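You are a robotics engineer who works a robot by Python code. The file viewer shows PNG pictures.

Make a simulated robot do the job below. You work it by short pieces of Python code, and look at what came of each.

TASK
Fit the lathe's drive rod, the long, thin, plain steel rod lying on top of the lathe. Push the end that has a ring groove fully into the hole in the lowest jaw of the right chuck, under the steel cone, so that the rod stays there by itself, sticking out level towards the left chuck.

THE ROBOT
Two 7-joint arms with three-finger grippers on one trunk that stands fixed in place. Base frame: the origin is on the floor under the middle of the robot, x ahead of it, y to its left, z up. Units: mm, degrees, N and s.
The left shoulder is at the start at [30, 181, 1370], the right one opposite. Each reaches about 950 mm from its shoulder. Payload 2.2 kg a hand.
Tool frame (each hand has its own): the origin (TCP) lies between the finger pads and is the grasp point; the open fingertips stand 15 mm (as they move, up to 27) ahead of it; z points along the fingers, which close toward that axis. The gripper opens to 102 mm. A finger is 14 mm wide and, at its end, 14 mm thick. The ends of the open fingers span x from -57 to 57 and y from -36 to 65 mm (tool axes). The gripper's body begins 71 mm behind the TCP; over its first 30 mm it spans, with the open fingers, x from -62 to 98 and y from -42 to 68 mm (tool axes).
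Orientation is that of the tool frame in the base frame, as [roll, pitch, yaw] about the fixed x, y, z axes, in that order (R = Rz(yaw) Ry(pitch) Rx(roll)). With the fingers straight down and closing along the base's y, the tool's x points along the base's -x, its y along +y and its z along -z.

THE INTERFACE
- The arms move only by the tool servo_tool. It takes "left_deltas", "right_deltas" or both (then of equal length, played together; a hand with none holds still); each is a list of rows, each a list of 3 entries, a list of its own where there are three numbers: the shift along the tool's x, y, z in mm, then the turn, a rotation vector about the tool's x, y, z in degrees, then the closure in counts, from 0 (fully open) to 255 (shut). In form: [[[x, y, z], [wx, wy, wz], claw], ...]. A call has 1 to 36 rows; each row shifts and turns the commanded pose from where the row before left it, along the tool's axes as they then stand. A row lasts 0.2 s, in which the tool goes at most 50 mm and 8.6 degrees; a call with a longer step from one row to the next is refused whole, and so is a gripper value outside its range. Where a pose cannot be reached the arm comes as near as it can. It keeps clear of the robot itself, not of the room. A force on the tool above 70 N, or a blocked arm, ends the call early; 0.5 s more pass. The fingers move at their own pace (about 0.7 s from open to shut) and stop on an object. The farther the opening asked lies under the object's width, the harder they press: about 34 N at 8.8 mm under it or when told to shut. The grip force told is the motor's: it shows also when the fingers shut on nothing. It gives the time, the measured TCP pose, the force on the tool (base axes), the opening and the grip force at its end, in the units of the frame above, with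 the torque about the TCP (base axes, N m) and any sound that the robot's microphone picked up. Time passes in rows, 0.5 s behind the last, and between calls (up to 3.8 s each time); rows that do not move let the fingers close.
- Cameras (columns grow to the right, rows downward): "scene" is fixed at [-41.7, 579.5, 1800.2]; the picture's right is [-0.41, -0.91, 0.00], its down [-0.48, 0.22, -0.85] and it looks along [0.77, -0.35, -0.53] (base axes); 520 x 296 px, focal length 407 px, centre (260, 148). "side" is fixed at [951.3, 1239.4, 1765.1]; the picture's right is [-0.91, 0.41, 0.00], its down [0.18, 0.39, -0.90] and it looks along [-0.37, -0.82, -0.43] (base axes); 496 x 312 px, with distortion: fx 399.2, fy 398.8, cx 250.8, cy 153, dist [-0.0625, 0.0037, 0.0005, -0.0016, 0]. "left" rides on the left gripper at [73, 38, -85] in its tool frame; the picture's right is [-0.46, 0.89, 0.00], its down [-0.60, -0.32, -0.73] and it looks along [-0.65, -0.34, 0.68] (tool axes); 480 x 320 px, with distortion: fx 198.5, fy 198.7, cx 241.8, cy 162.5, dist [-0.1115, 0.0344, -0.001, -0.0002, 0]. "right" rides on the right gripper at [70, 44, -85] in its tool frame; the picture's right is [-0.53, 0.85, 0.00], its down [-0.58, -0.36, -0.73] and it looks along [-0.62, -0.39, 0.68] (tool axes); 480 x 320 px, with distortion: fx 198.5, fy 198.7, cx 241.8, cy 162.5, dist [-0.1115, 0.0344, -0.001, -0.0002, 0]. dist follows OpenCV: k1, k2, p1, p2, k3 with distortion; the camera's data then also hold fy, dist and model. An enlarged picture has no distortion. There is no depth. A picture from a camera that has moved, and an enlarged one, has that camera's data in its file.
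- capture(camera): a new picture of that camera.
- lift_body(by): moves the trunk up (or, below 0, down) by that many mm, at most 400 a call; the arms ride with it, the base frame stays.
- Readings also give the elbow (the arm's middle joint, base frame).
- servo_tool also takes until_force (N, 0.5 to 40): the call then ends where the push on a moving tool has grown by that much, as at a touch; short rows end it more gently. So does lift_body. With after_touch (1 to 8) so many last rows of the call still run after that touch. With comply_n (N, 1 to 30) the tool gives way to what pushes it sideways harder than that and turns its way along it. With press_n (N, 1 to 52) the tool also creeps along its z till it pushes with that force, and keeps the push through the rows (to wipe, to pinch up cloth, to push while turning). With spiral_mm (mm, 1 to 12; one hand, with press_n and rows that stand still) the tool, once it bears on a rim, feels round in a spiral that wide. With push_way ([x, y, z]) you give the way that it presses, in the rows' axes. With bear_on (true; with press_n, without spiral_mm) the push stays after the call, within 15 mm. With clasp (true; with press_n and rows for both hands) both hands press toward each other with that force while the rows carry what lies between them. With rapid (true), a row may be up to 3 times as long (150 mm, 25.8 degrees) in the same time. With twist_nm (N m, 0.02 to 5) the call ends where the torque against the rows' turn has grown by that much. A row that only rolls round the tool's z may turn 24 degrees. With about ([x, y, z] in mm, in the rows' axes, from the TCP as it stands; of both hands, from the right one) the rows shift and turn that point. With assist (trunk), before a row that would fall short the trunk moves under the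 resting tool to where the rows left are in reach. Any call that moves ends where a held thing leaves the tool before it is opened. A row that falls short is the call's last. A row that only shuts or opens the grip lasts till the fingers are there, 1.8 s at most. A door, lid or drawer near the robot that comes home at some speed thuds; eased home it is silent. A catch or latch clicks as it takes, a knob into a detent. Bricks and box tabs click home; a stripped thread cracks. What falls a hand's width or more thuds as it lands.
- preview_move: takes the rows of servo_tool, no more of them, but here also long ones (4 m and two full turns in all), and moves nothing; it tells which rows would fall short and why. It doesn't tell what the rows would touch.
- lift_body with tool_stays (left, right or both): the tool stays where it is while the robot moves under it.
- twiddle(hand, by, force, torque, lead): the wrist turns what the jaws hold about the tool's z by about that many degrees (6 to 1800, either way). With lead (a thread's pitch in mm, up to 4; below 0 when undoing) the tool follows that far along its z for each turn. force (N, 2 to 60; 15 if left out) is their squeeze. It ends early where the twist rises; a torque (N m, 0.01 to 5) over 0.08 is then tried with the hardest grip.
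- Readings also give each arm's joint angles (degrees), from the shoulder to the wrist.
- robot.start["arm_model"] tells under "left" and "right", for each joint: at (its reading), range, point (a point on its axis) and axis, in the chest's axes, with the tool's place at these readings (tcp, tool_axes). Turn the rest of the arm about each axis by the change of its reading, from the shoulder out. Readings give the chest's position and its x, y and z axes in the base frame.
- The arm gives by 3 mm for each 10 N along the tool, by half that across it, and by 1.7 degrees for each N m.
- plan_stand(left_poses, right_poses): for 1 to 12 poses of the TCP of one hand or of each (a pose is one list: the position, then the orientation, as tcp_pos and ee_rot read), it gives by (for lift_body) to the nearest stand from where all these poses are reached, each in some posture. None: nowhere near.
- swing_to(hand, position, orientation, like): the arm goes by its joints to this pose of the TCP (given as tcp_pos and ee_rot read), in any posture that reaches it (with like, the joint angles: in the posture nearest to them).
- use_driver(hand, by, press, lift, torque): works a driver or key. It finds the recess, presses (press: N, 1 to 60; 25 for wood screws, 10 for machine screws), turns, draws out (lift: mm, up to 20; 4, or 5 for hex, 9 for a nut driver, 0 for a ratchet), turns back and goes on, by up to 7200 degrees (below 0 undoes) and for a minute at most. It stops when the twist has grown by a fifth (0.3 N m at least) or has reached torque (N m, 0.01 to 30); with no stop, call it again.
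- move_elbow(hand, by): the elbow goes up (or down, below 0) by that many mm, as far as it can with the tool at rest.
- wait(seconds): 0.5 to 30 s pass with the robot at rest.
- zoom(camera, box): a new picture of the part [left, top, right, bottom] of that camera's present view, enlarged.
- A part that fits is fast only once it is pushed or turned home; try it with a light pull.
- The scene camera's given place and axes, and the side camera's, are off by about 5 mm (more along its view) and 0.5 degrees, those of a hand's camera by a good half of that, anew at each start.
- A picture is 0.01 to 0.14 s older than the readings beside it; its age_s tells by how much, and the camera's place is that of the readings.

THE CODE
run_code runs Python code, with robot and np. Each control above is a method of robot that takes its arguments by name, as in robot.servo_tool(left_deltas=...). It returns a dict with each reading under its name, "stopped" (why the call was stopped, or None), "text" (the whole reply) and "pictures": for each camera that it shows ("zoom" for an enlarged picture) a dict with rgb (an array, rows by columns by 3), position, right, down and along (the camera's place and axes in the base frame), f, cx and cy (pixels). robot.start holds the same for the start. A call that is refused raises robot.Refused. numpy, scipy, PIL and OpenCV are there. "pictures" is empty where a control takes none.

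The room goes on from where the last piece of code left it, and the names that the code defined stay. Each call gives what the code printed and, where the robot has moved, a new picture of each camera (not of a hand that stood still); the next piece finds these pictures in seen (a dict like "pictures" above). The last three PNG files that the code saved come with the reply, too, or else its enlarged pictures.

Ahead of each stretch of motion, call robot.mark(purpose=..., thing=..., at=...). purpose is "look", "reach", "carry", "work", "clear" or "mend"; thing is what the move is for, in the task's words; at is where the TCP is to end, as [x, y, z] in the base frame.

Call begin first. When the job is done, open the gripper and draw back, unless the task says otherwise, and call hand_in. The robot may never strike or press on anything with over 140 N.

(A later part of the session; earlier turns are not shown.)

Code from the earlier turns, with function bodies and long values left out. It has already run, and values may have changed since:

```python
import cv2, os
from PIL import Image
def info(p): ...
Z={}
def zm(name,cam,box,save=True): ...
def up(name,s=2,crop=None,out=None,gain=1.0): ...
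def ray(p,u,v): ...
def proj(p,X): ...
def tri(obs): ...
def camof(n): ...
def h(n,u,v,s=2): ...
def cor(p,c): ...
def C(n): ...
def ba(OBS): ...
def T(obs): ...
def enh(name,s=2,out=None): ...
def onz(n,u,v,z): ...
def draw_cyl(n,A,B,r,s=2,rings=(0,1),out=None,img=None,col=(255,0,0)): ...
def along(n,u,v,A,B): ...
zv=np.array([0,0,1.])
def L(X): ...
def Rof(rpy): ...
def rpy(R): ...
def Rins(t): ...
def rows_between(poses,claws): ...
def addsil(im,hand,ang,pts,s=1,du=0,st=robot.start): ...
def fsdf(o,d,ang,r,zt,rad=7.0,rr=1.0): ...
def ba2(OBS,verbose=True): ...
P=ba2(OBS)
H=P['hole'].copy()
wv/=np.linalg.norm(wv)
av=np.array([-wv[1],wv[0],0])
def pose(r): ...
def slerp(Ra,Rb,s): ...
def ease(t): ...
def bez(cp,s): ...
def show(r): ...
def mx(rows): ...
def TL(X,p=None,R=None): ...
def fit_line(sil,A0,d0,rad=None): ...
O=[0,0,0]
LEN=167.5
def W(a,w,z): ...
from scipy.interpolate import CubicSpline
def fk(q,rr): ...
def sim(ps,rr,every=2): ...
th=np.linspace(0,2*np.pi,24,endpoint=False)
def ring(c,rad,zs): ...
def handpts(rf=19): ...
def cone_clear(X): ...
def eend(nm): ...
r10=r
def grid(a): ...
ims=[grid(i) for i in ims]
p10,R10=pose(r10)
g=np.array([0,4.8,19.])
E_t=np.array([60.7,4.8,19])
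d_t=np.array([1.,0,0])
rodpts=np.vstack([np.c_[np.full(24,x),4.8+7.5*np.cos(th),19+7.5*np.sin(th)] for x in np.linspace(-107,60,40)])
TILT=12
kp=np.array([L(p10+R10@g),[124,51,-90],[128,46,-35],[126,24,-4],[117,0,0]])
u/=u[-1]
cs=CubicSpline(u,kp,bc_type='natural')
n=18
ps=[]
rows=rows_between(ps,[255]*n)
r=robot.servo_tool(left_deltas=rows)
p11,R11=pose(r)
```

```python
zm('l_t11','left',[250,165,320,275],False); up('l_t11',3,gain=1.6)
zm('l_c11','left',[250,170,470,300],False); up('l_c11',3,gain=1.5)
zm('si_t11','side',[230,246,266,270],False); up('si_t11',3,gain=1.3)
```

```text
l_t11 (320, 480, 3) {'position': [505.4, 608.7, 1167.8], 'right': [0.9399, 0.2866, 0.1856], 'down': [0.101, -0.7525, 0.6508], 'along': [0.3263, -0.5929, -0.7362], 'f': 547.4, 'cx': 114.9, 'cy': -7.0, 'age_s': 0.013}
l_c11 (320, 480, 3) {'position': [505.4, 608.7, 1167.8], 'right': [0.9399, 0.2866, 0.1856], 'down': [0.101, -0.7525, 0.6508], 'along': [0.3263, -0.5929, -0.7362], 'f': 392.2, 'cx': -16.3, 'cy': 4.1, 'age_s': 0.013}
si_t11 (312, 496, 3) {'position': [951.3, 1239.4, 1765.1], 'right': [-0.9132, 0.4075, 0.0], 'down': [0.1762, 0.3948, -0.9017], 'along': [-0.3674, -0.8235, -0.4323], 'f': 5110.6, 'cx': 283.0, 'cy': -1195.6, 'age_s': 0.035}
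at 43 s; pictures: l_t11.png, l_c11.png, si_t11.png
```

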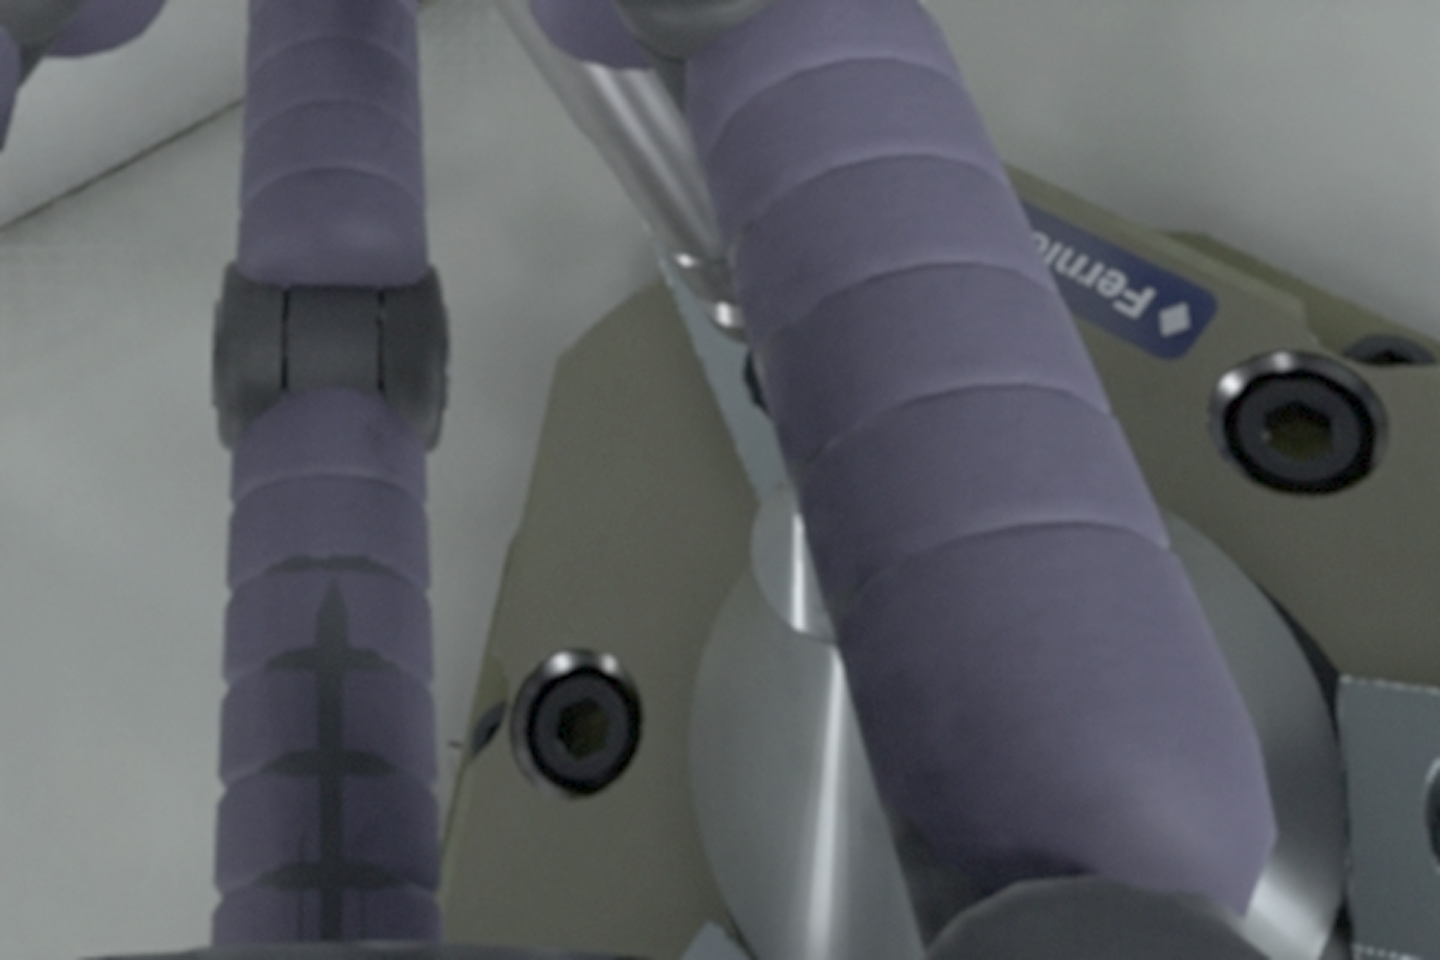

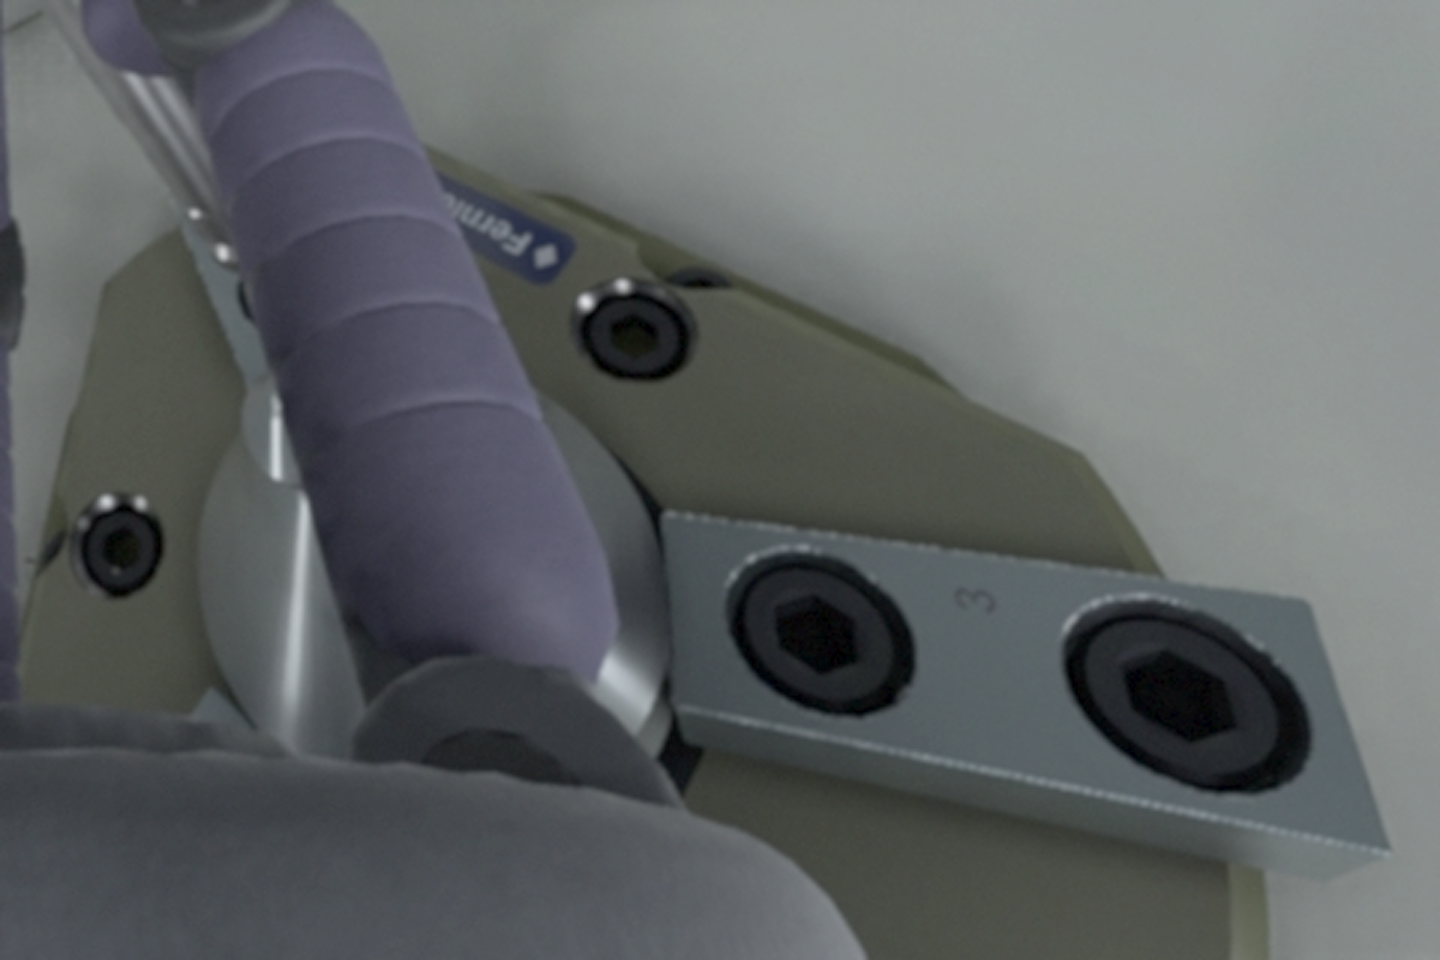

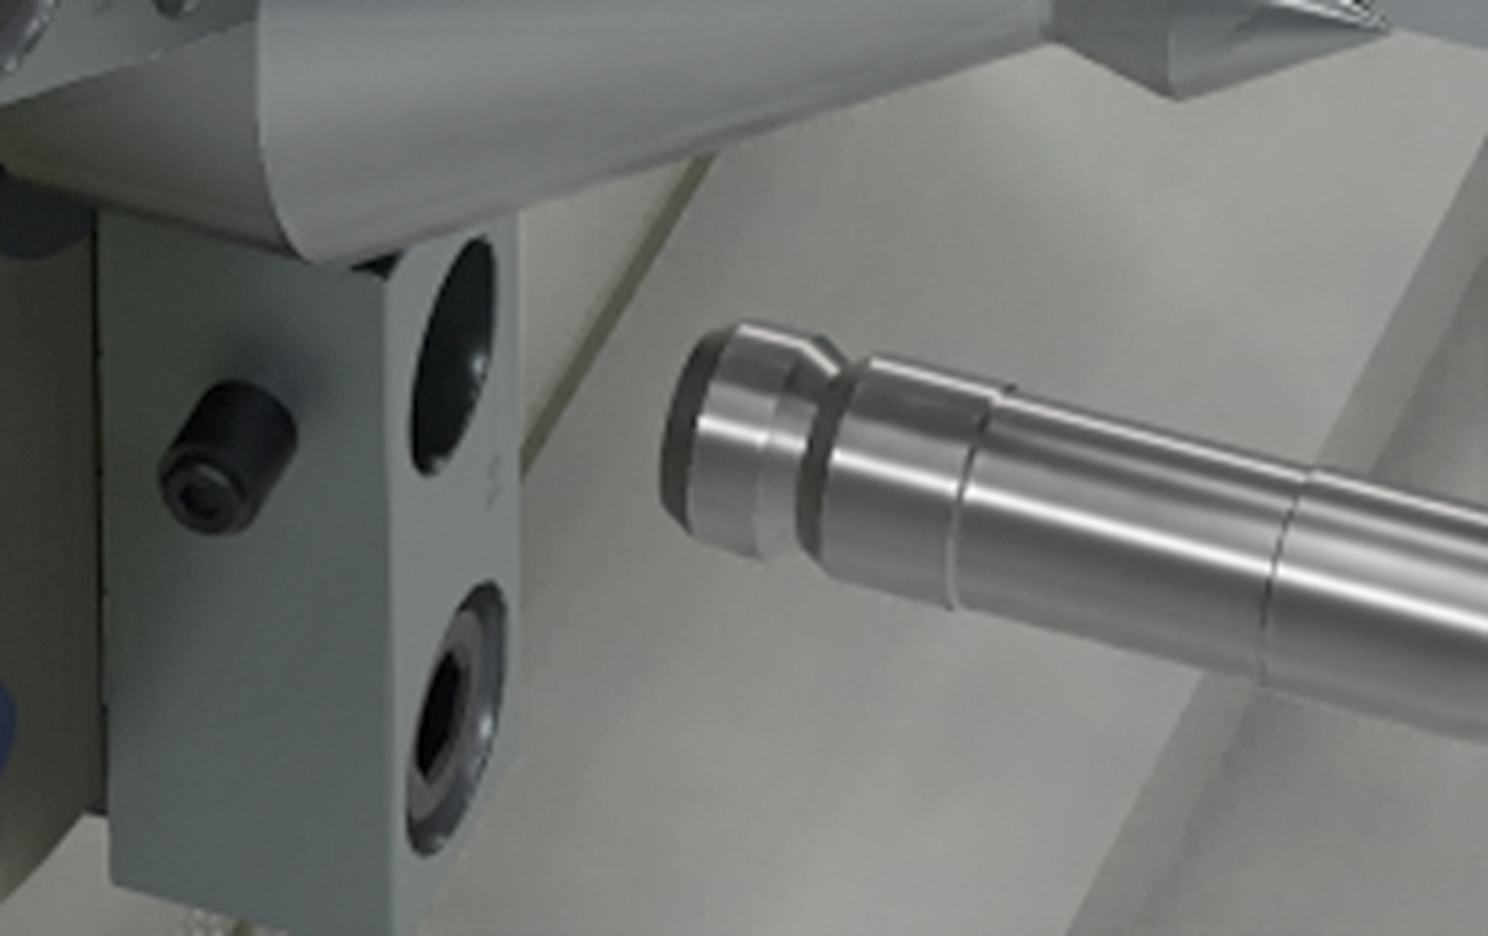

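```python
def ona(n,u,v,a_=0):
    o,d=ray(C(n),u,v); return o+d*(a_-(o-H)@av)/(d@av)
print('hole in side',L(ona('si_t11',454/3,356/3)))
print('hand cam: fj_in',L(ona('l_c11',820/3,630/3)),L(P['fj_in']),'fj_out',L(ona('l_c11',1186/3,692/3)),L(P['fj_out']))
print('hand cam: jaw edge',L(ona('l_t11',668/3,290/3)),L(ona('l_t11',755/3,490/3)),'hole rim',L(ona('l_t11',743/3,375/3)),L(ona('l_t11',765/3,415/3)),L(ona('l_t11',750/3,350/3)))
print('scene: jaw edges',L(ona('sc_p5',1033/3,370/3)),L(ona('sc_p5',1055/3,580/3)),L(ona('sc_p5',877/3,410/3)),L(ona('sc_p5',900/3,600/3)),'rim',[L(ona('sc_p5',u/3,v/3)) for u,v in[(1013,420),(985,449),(940,438),(900,392),(975,366),(1000,388)]])
sil=[h('si_t11',1030,398,3),h('si_t11',1290,467,3),h('si_t11',980,614,3),h('si_t11',1240,682,3),
     h('si_p11',700,468,3),h('si_p11',860,511,3),h('si_p11',1170,591,3),h('si_p11',1350,637,3),h('si_p11',700,560,3),h('si_p11',900,612,3),h('si_p11',1100,665,3),h('si_p11',1330,726,3),
     h('l_t11',500,10,3),h('l_t11',580,125,3),h('l_t11',665,255,3),('l_e13',120,153),('l_e13',232,318),('l_e13',280,38),('l_e13',434,316)]
a,d=fit_line(sil,p11+R11@E_t,av)
print('end',L(a),'at face',L(a-d*((a-H)@av)/(d@av)),'dir',d@wv,d[2],'tool',TL(a,p11,R11),R11.T@d)
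for nm,u,v in[('tip',690,422),('groove',815,458),('m1',980,497),('m2',1285,577)]: s=along('si_t11',u/3,v/3,a,a-d); print(nm,s,L(a-d*s[0]))
s=along('si_p11',1358/3,686/3,a,a-d); print('end',L(a-d*s[0]))
o,dd=ray(C('si_t11'),252/3,425/3); print('plunger',L(o+dd*(14-(o-H)@wv)/(dd@wv)))
```

```text
hole in side [ 0.  -0.3 -0.8]
hand cam: fj_in [ 0.  40.6 69.2] [ 0.5 39.9 71.7] fj_out [-0.  67.7 85.2] [ 0.3 67.7 87.5]
hand cam: jaw edge [ -0.  -11.6 -19.8] [ -0.  -11.4  10.5] hole rim [ 0.  -7.1 -3.9] [-0.  -6.7  2.2] [-0.  -5.  -6.7]
scene: jaw edges [ -0.  -12.    9.2] [ -0.  -11.3 -28.2] [-0.  11.1 -7. ] [ -0.   11.8 -41.4] rim [array([-0. , -8.3, -1. ]), array([-0. , -3.7, -7.9]), array([ 0. ,  2.6, -8.5]), array([ 0. ,  7.4, -2.3]), array([-0. , -3.9,  6.7]), array([-0. , -7. ,  4.1])]
rad 7.29 res [-0.13 -0.31  0.17  0.2   0.37  0.01 -0.16 -0.18 -0.32 -0.3  -0.13  0.06
 -0.06 -0.17  0.18  0.17  0.27  0.21  0.13]
end [177.5   1.    0.4] at face [-0.   1.6  0.5] dir -0.0033011511783384148 -0.00020209922920481563 tool [60.7  5.7 20.5] [ 9.99993869e-01 -4.92769637e-04 -3.46676042e-03]
tip (np.float64(159.2), 0.0) [18.3  1.6  0.5]
groove (np.float64(150.0), 0.2) [27.5  1.5  0.5]
m1 (np.float64(138.0), 0.0) [39.5  1.5  0.5]
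m2 (np.float64(116.0), 0.1) [61.5  1.4  0.5]
end [181.6   1.    0.4]
plunger [-9.  14.   1.8]
at 43 s; pictures: none, as the robot has not moved
```

```python
robot.mark(purpose='work',thing='drive rod',at=(p11-37*av-1.3*wv-0.7*zv).round(1).tolist())
def wrows(R,steps,claw=255): return [[(R.T@(s[0]*av+s[1]*wv+s[2]*zv)).tolist(),O,claw] for s in steps]
r=robot.servo_tool(left_deltas=wrows(R11,[(-3,-0.5,-0.2),(-4,-0.4,-0.2),(-4,-0.2,-0.1),(-2,0,0)]),until_force=5); show(r); r12=r; p12,R12=pose(r); print(L(p12)-L(p11))
zm('si_t12','side',[230,246,266,270],False); zm('l_t12','left',[270,185,310,230],False)
H0=W(0,-0.35,-0.75)
Image.fromarray(draw_cyl('si_t12',H0,H0+60*av,7.4,s=3,rings=(0,))).save('a.png'); up('l_t12',2,gain=1.6)
```

```text
stopped: None
time: 44.4
left_tcp_pos: [551.7, 531.5, 1077.5]
left_ee_rot: [168.0, 0.1, 135.1]
left_ft_force: [-0.1, -0.3, -1.8]
left_moment: [0.04, 0.02, 0.01]
left_finger_gap: 22.0
left_gripper_force: 30.9
left_joint angles: [29.7, 32.9, -0.5, 86.1, -29.9, 42.6, -57.3]
left_elbow: [234.6, 392.0, 1481.8]
left joints allow a turn about the tool's z of: [110.0, -230.0]
trunk travel left (down, up): [-330.0, 210.0]
chest position: [5.2, 1.2, 1243.2]
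[-14.   -2.8  -0.7]
si_t12 (312, 496, 3) {'position': [951.3, 1239.4, 1765.1], 'right': [-0.9132, 0.4075, 0.0], 'down': [0.1762, 0.3948, -0.9017], 'along': [-0.3674, -0.8235, -0.4323], 'f': 5110.6, 'cx': 283.0, 'cy': -1195.6, 'age_s': 0.048}
l_t12 (320, 480, 3) {'position': [513.4, 597.4, 1168.7], 'right': [0.9403, 0.286, 0.1846], 'down': [0.102, -0.7542, 0.6487], 'along': [0.3248, -0.5911, -0.7383], 'f': 1361.3, 'cx': -97.5, 'cy': -155.2, 'age_s': 0.026}
at 44 s; pictures: scene, left, side, a.png, l_t12.png
```

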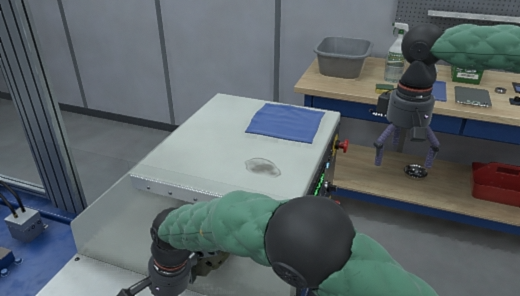

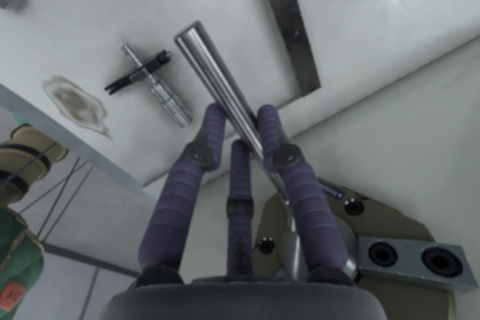

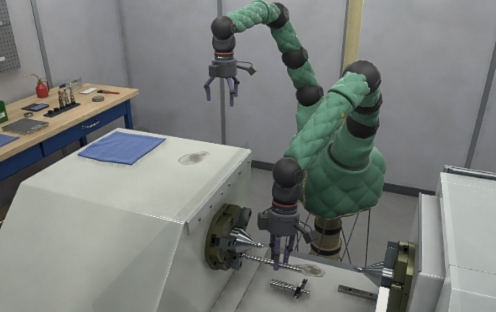

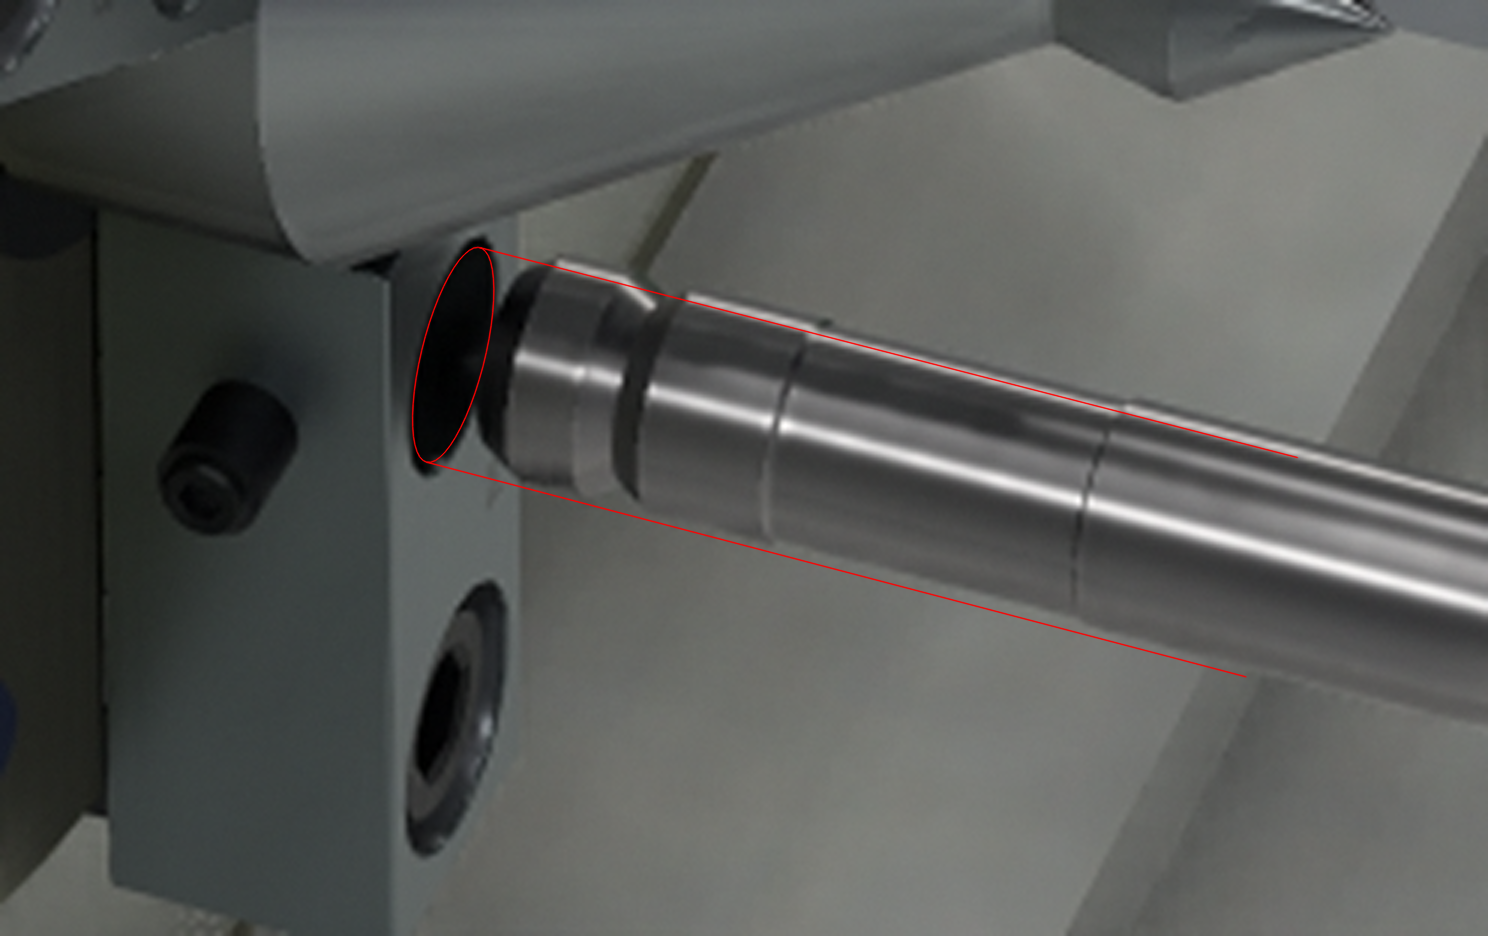

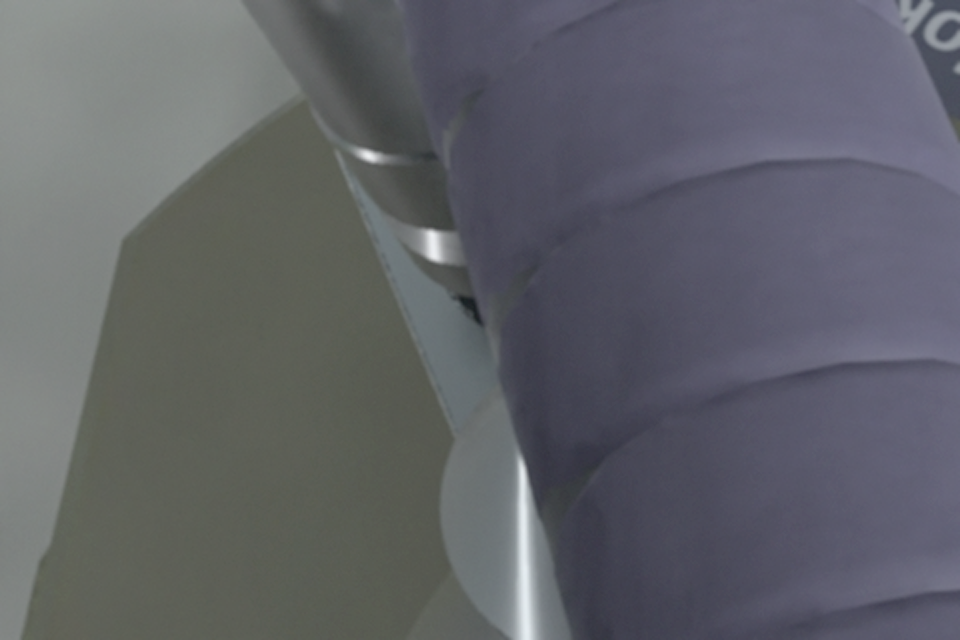

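```python
print('jaw edge',L(ona('l_t12',345/2,175/2)),L(ona('l_t12',450/2,425/2)))
o,dd=ray(C('l_t12'),365/2,190/2); m=np.cross(av,dd); m/=np.linalg.norm(m); print('rod edge from hole axis',abs((o-H0)@m))
r=robot.servo_tool(left_deltas=wrows(R12,[(-1,0.4,-0.05),(-1,0.3,-0.05)]+[(-1.5,0,0)]*17),until_force=10); show(r); r13=r; p13,R13=pose(r); print(L(p13)-L(p11))
F=np.array(r['left_ft_force']); print('F a,w,z',F@av,F@wv,F[2])
zm('si_t13','side',[230,246,266,270],False)
Image.fromarray(draw_cyl('si_t13',H0,H0+60*av,7.4,s=3,rings=(0,))).save('a.png')
Image.fromarray(grid(eend('l_e14'))).save('creep.png')
```

```text
jaw edge [  0.  -11.1 -12.7] [ -0.  -11.3   9.3]
rod edge from hole axis 8.181387198855544
stopped: stopped in row 17 (left hand): the force on the tool changed by as much as was asked; the commanded pose now lies on the row's line, as far along as the tool got
time: 48.3
left_tcp_pos: [563.5, 520.9, 1076.9]
left_ee_rot: [167.9, 0.0, 135.4]
left_ft_force: [0.3, 2.8, -2.6]
left_moment: [0.08, 0.07, 0.15]
left_finger_gap: 22.0
left_gripper_force: 30.4
left_joint angles: [28.1, 33.8, -0.4, 84.9, -30.6, 43.5, -55.2]
left_elbow: [240.9, 386.9, 1481.3]
left joints allow a turn about the tool's z of: [110.0, -230.0]
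trunk travel left (down, up): [-330.0, 210.0]
chest position: [5.4, 1.5, 1243.2]
stopped in row 17 (left hand): the force on the tool changed by as much as was asked; the commanded pose now lies on the row's line, as far along as the tool got
[-29.8  -2.   -1.3]
F a,w,z 1.7685407310391799 2.1914067816485834 -2.6
si_t13 (312, 496, 3) {'position': [951.3, 1239.4, 1765.1], 'right': [-0.9132, 0.4075, 0.0], 'down': [0.1762, 0.3948, -0.9017], 'along': [-0.3674, -0.8235, -0.4323], 'f': 5110.6, 'cx': 283.0, 'cy': -1195.6, 'age_s': 0.033}
at 48 s; pictures: scene, left, side, a.png, creep.png
```

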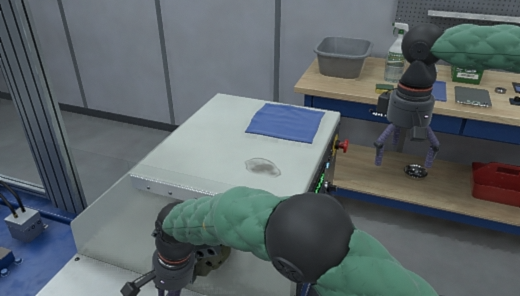

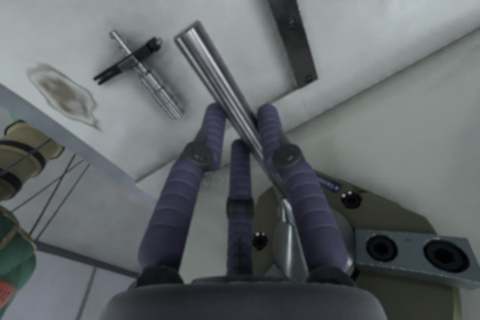

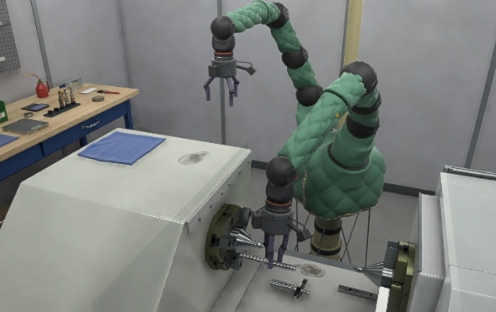

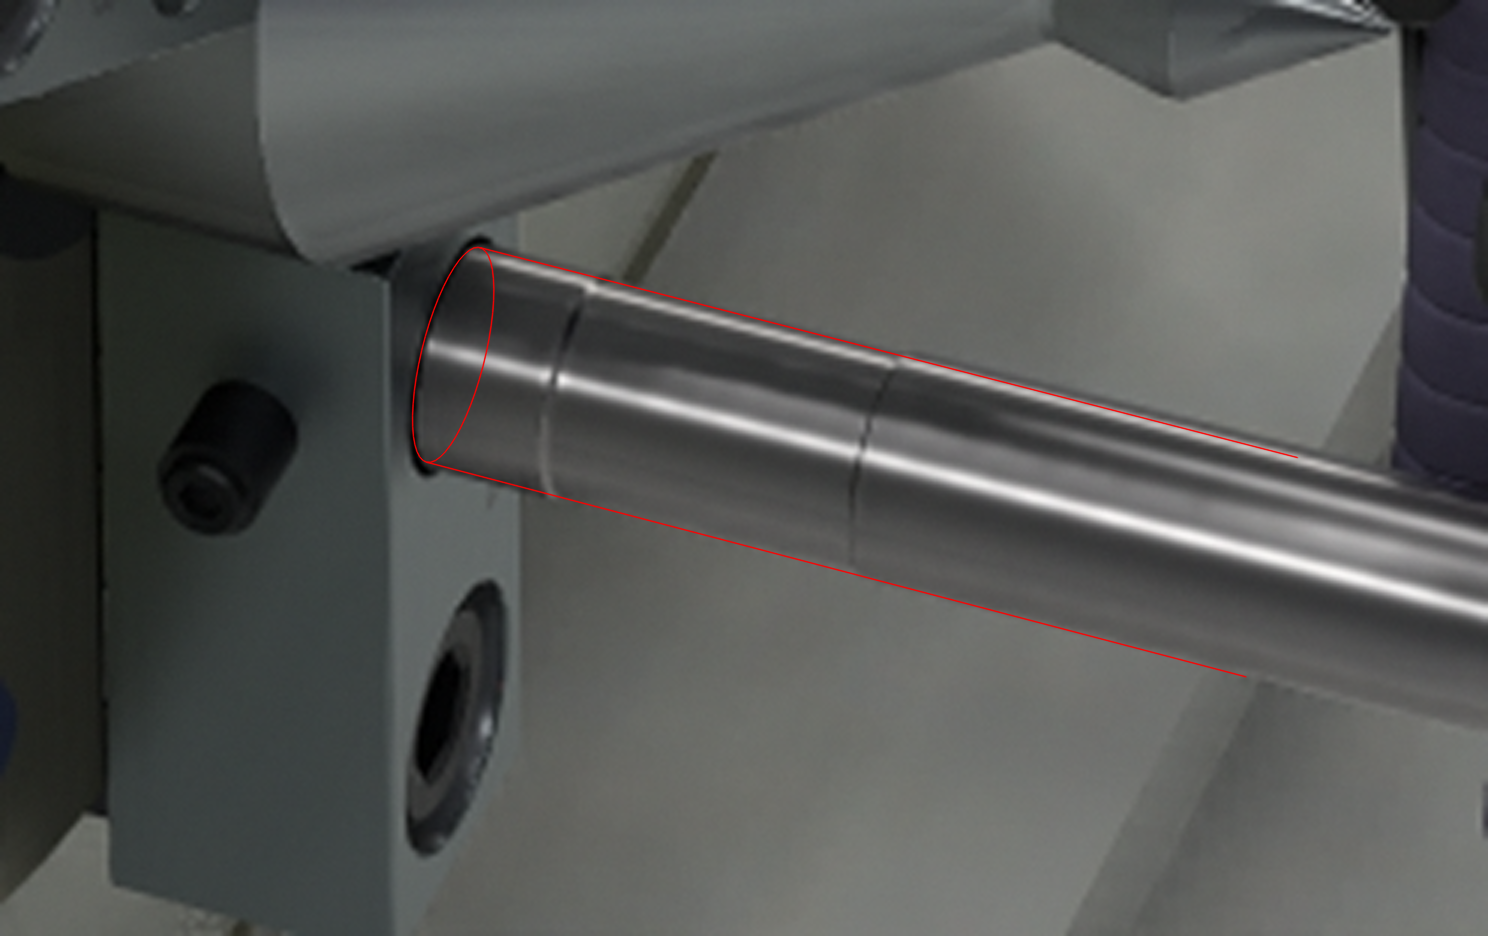

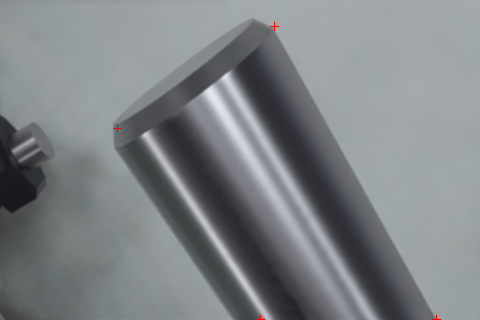

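```python
def after(r,nm):
    show(r); p,R=pose(r); print('moved',L(p)-L(p11),'tcp',L(p))
    F=np.array(r.get('left_mean force',r['left_ft_force'])); Mm=np.array(r['left_moment']); print('F a,w,z',np.round([F@av,F@wv,F[2]],1),'M',np.round([Mm@av,Mm@wv,Mm[2]],2))
    Z[nm]=robot.zoom(camera='side',box=[230,240,284,276])['pictures']['zoom']
    Image.fromarray(draw_cyl(nm,H0,H0+140*av,7.4,s=3,rings=())).save('a.png')
    Image.fromarray(grid(eend('l_e'+nm))).save('creep.png'); return p,R
r=robot.servo_tool(left_deltas=wrows(R13,[(-1.2,0.25,0)]*2+[(-1.2,0,0)]*16),until_force=22); r14=r; p14,R14=after(r,'si_t14')
```

```text
stopped: stopped in row 17 (left hand): the force on the tool changed by as much as was asked; the commanded pose now lies on the row's line, as far along as the tool got
time: 52.3
left_tcp_pos: [570.1, 516.4, 1077.3]
left_ee_rot: [167.9, -0.2, 135.3]
left_ft_force: [-4.7, 7.2, -0.9]
left_moment: [0.14, 0.09, 0.17]
left_finger_gap: 22.0
left_gripper_force: 29.8
left_joint angles: [27.3, 34.5, -0.2, 84.0, -31.0, 44.1, -54.3]
left_elbow: [247.8, 386.7, 1477.2]
left joints allow a turn about the tool's z of: [110.0, -220.0]
trunk travel left (down, up): [-330.0, 210.0]
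chest position: [4.8, 1.6, 1243.2]
stopped in row 17 (left hand): the force on the tool changed by as much as was asked; the commanded pose now lies on the row's line, as far along as the tool got
moved [-37.6  -0.5  -0.9] tcp [79.2 -9.2 18.6]
F a,w,z [ 8.4  1.8 -0.9] M [-0.04  0.16  0.17]
at 52 s; pictures: scene, left, side, a.png, creep.png
```

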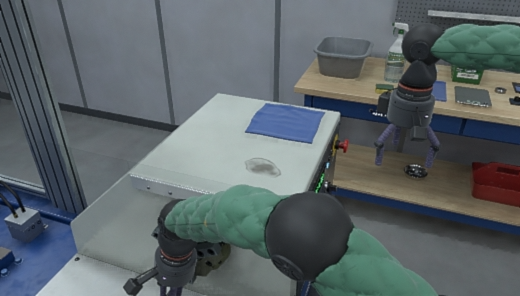

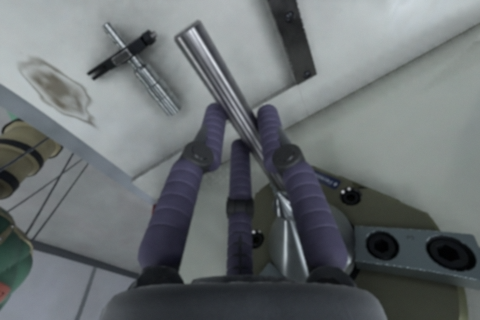

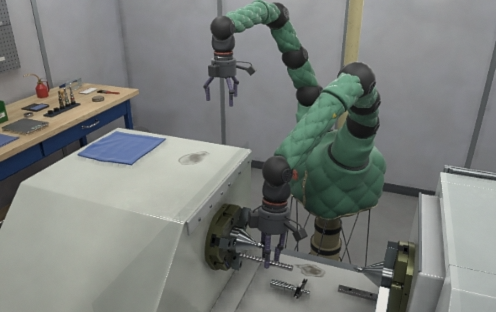

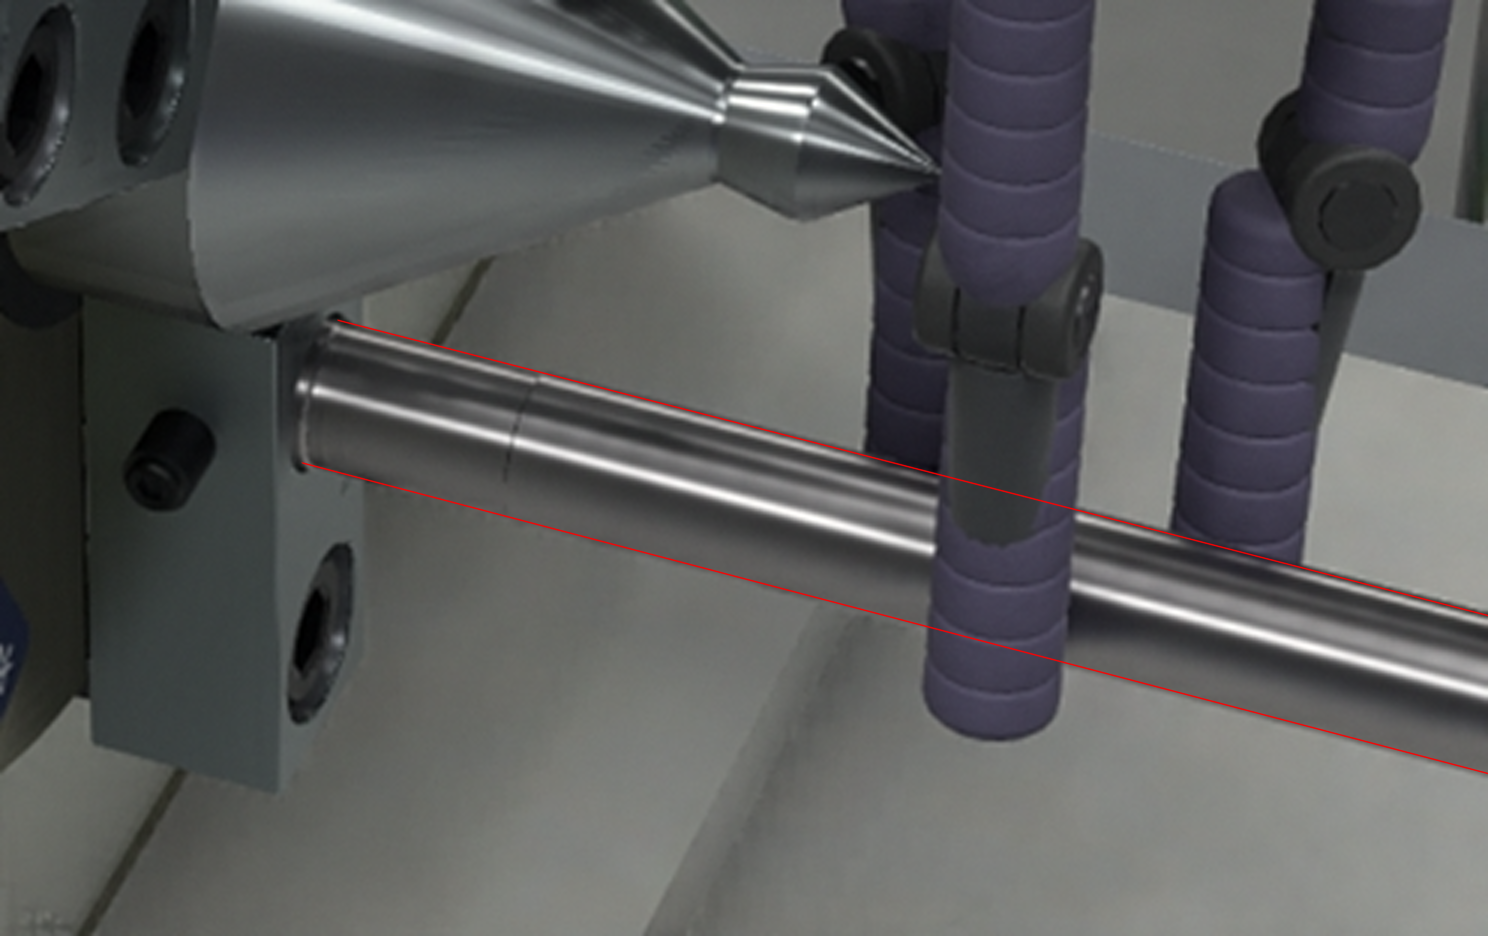

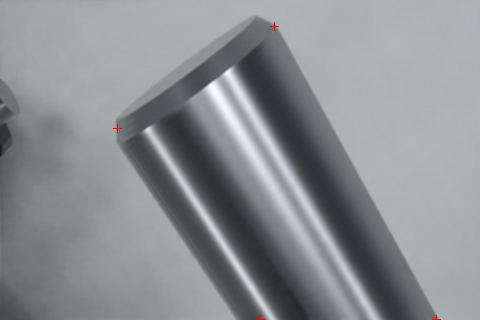

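```python
Z['si_m14']=robot.zoom(camera='side',box=[232,248,256,264])['pictures']['zoom']
r=robot.servo_tool(left_deltas=wrows(R14,[(-1.2,0.05,0)]*8+[(0,0,0)]*3),until_force=28); r15=r; p15,R15=after(r,'si_t15')
Z['si_m15']=robot.zoom(camera='side',box=[232,248,256,264])['pictures']['zoom']
Image.fromarray(cv2.resize(np.vstack([Z['si_m14']['rgb'],Z['si_m15']['rgb']]),None,fx=1.8,fy=1.8)).save('cmp.png')
```

```text
stopped: None
time: 54.7
left_tcp_pos: [570.3, 516.3, 1077.7]
left_ee_rot: [168.0, -0.5, 135.4]
left_ft_force: [-19.3, 17.6, -0.2]
left_mean force: [-19.07, 16.88, 0.18]
left_moment: [0.14, 0.2, 0.08]
left_finger_gap: 22.0
left_gripper_force: 30.0
left_joint angles: [26.7, 35.0, -0.2, 83.2, -31.5, 44.9, -53.5]
left_elbow: [249.5, 384.8, 1476.3]
left joints allow a turn about the tool's z of: [110.0, -220.0]
trunk travel left (down, up): [-330.0, 210.0]
chest position: [1.0, 4.9, 1244.3]
moved [-37.9  -0.4  -0.5] tcp [78.9 -9.1 19. ]
F a,w,z [25.4 -1.6  0.2] M [0.04 0.24 0.08]
at 55 s; pictures: scene, side, a.png, creep.png, cmp.png
```

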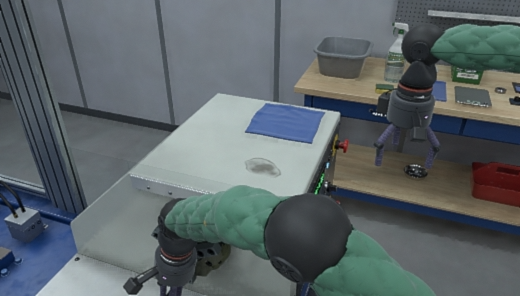

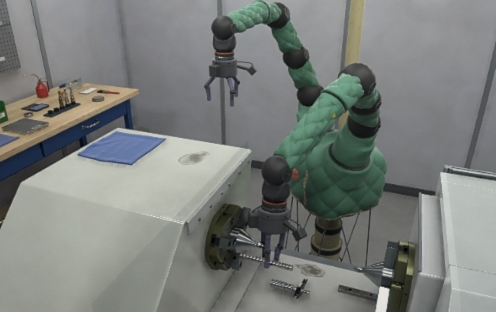

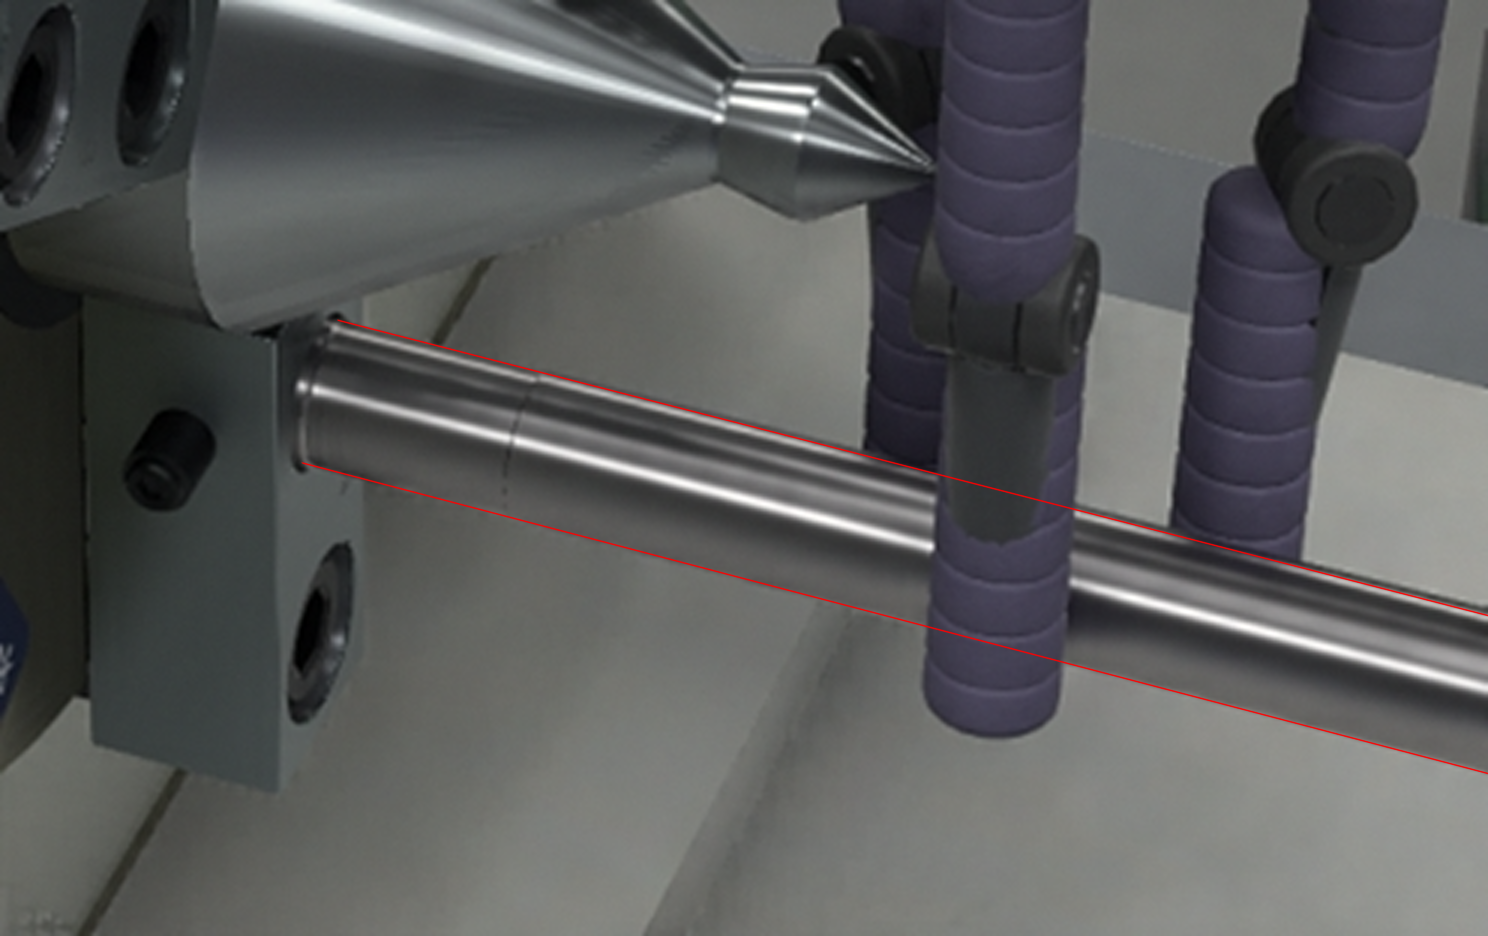

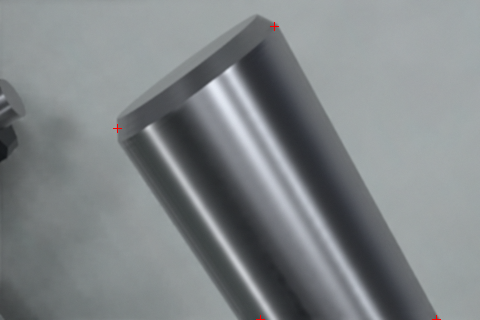

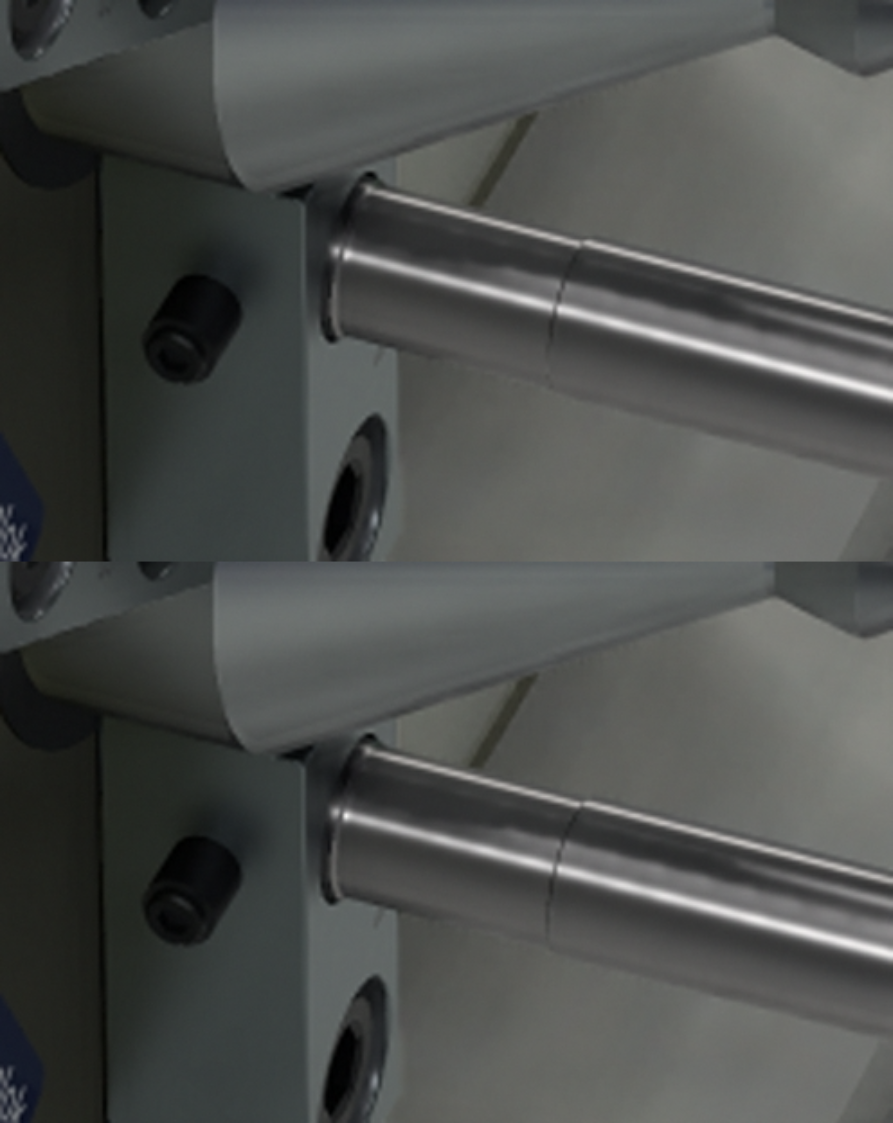

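```python
robot.mark(purpose='work',thing='drive rod',at=p14.round(1).tolist())
r=robot.servo_tool(left_deltas=wrows(R14,[(s,0,0) for s in(2,3,3,3,2,1.5,1,0.8)]+[(0,0,0)]*3)); r16=r; p16,R16=after(r,'si_t16')
Z['si_m16']=robot.zoom(camera='side',box=[232,248,256,264])['pictures']['zoom']
Image.fromarray(cv2.resize(np.vstack([Z['si_m15']['rgb'],Z['si_m16']['rgb']]),None,fx=1.8,fy=1.8)).save('cmp.png')
```

```text
stopped: None
time: 57.0
left_tcp_pos: [569.1, 516.0, 1077.1]
left_ee_rot: [168.0, 0.3, 135.0]
left_ft_force: [7.2, -5.3, -1.5]
left_mean force: [6.51, -3.77, -1.82]
left_moment: [0.0, 0.08, 0.07]
left_finger_gap: 22.0
left_gripper_force: 29.9
left_joint angles: [27.7, 34.2, 0.0, 84.1, -30.1, 43.5, -55.3]
left_elbow: [246.2, 387.4, 1479.8]
left joints allow a turn about the tool's z of: [110.0, -230.0]
trunk travel left (down, up): [-330.0, 210.0]
chest position: [4.5, 0.4, 1243.9]
moved [-37.2  -1.5  -1.1] tcp [ 79.6 -10.2  18.4]
F a,w,z [-7.3  1.9 -1.8] M [0.06 0.06 0.07]
at 57 s; pictures: scene, side, a.png, creep.png, cmp.png
```

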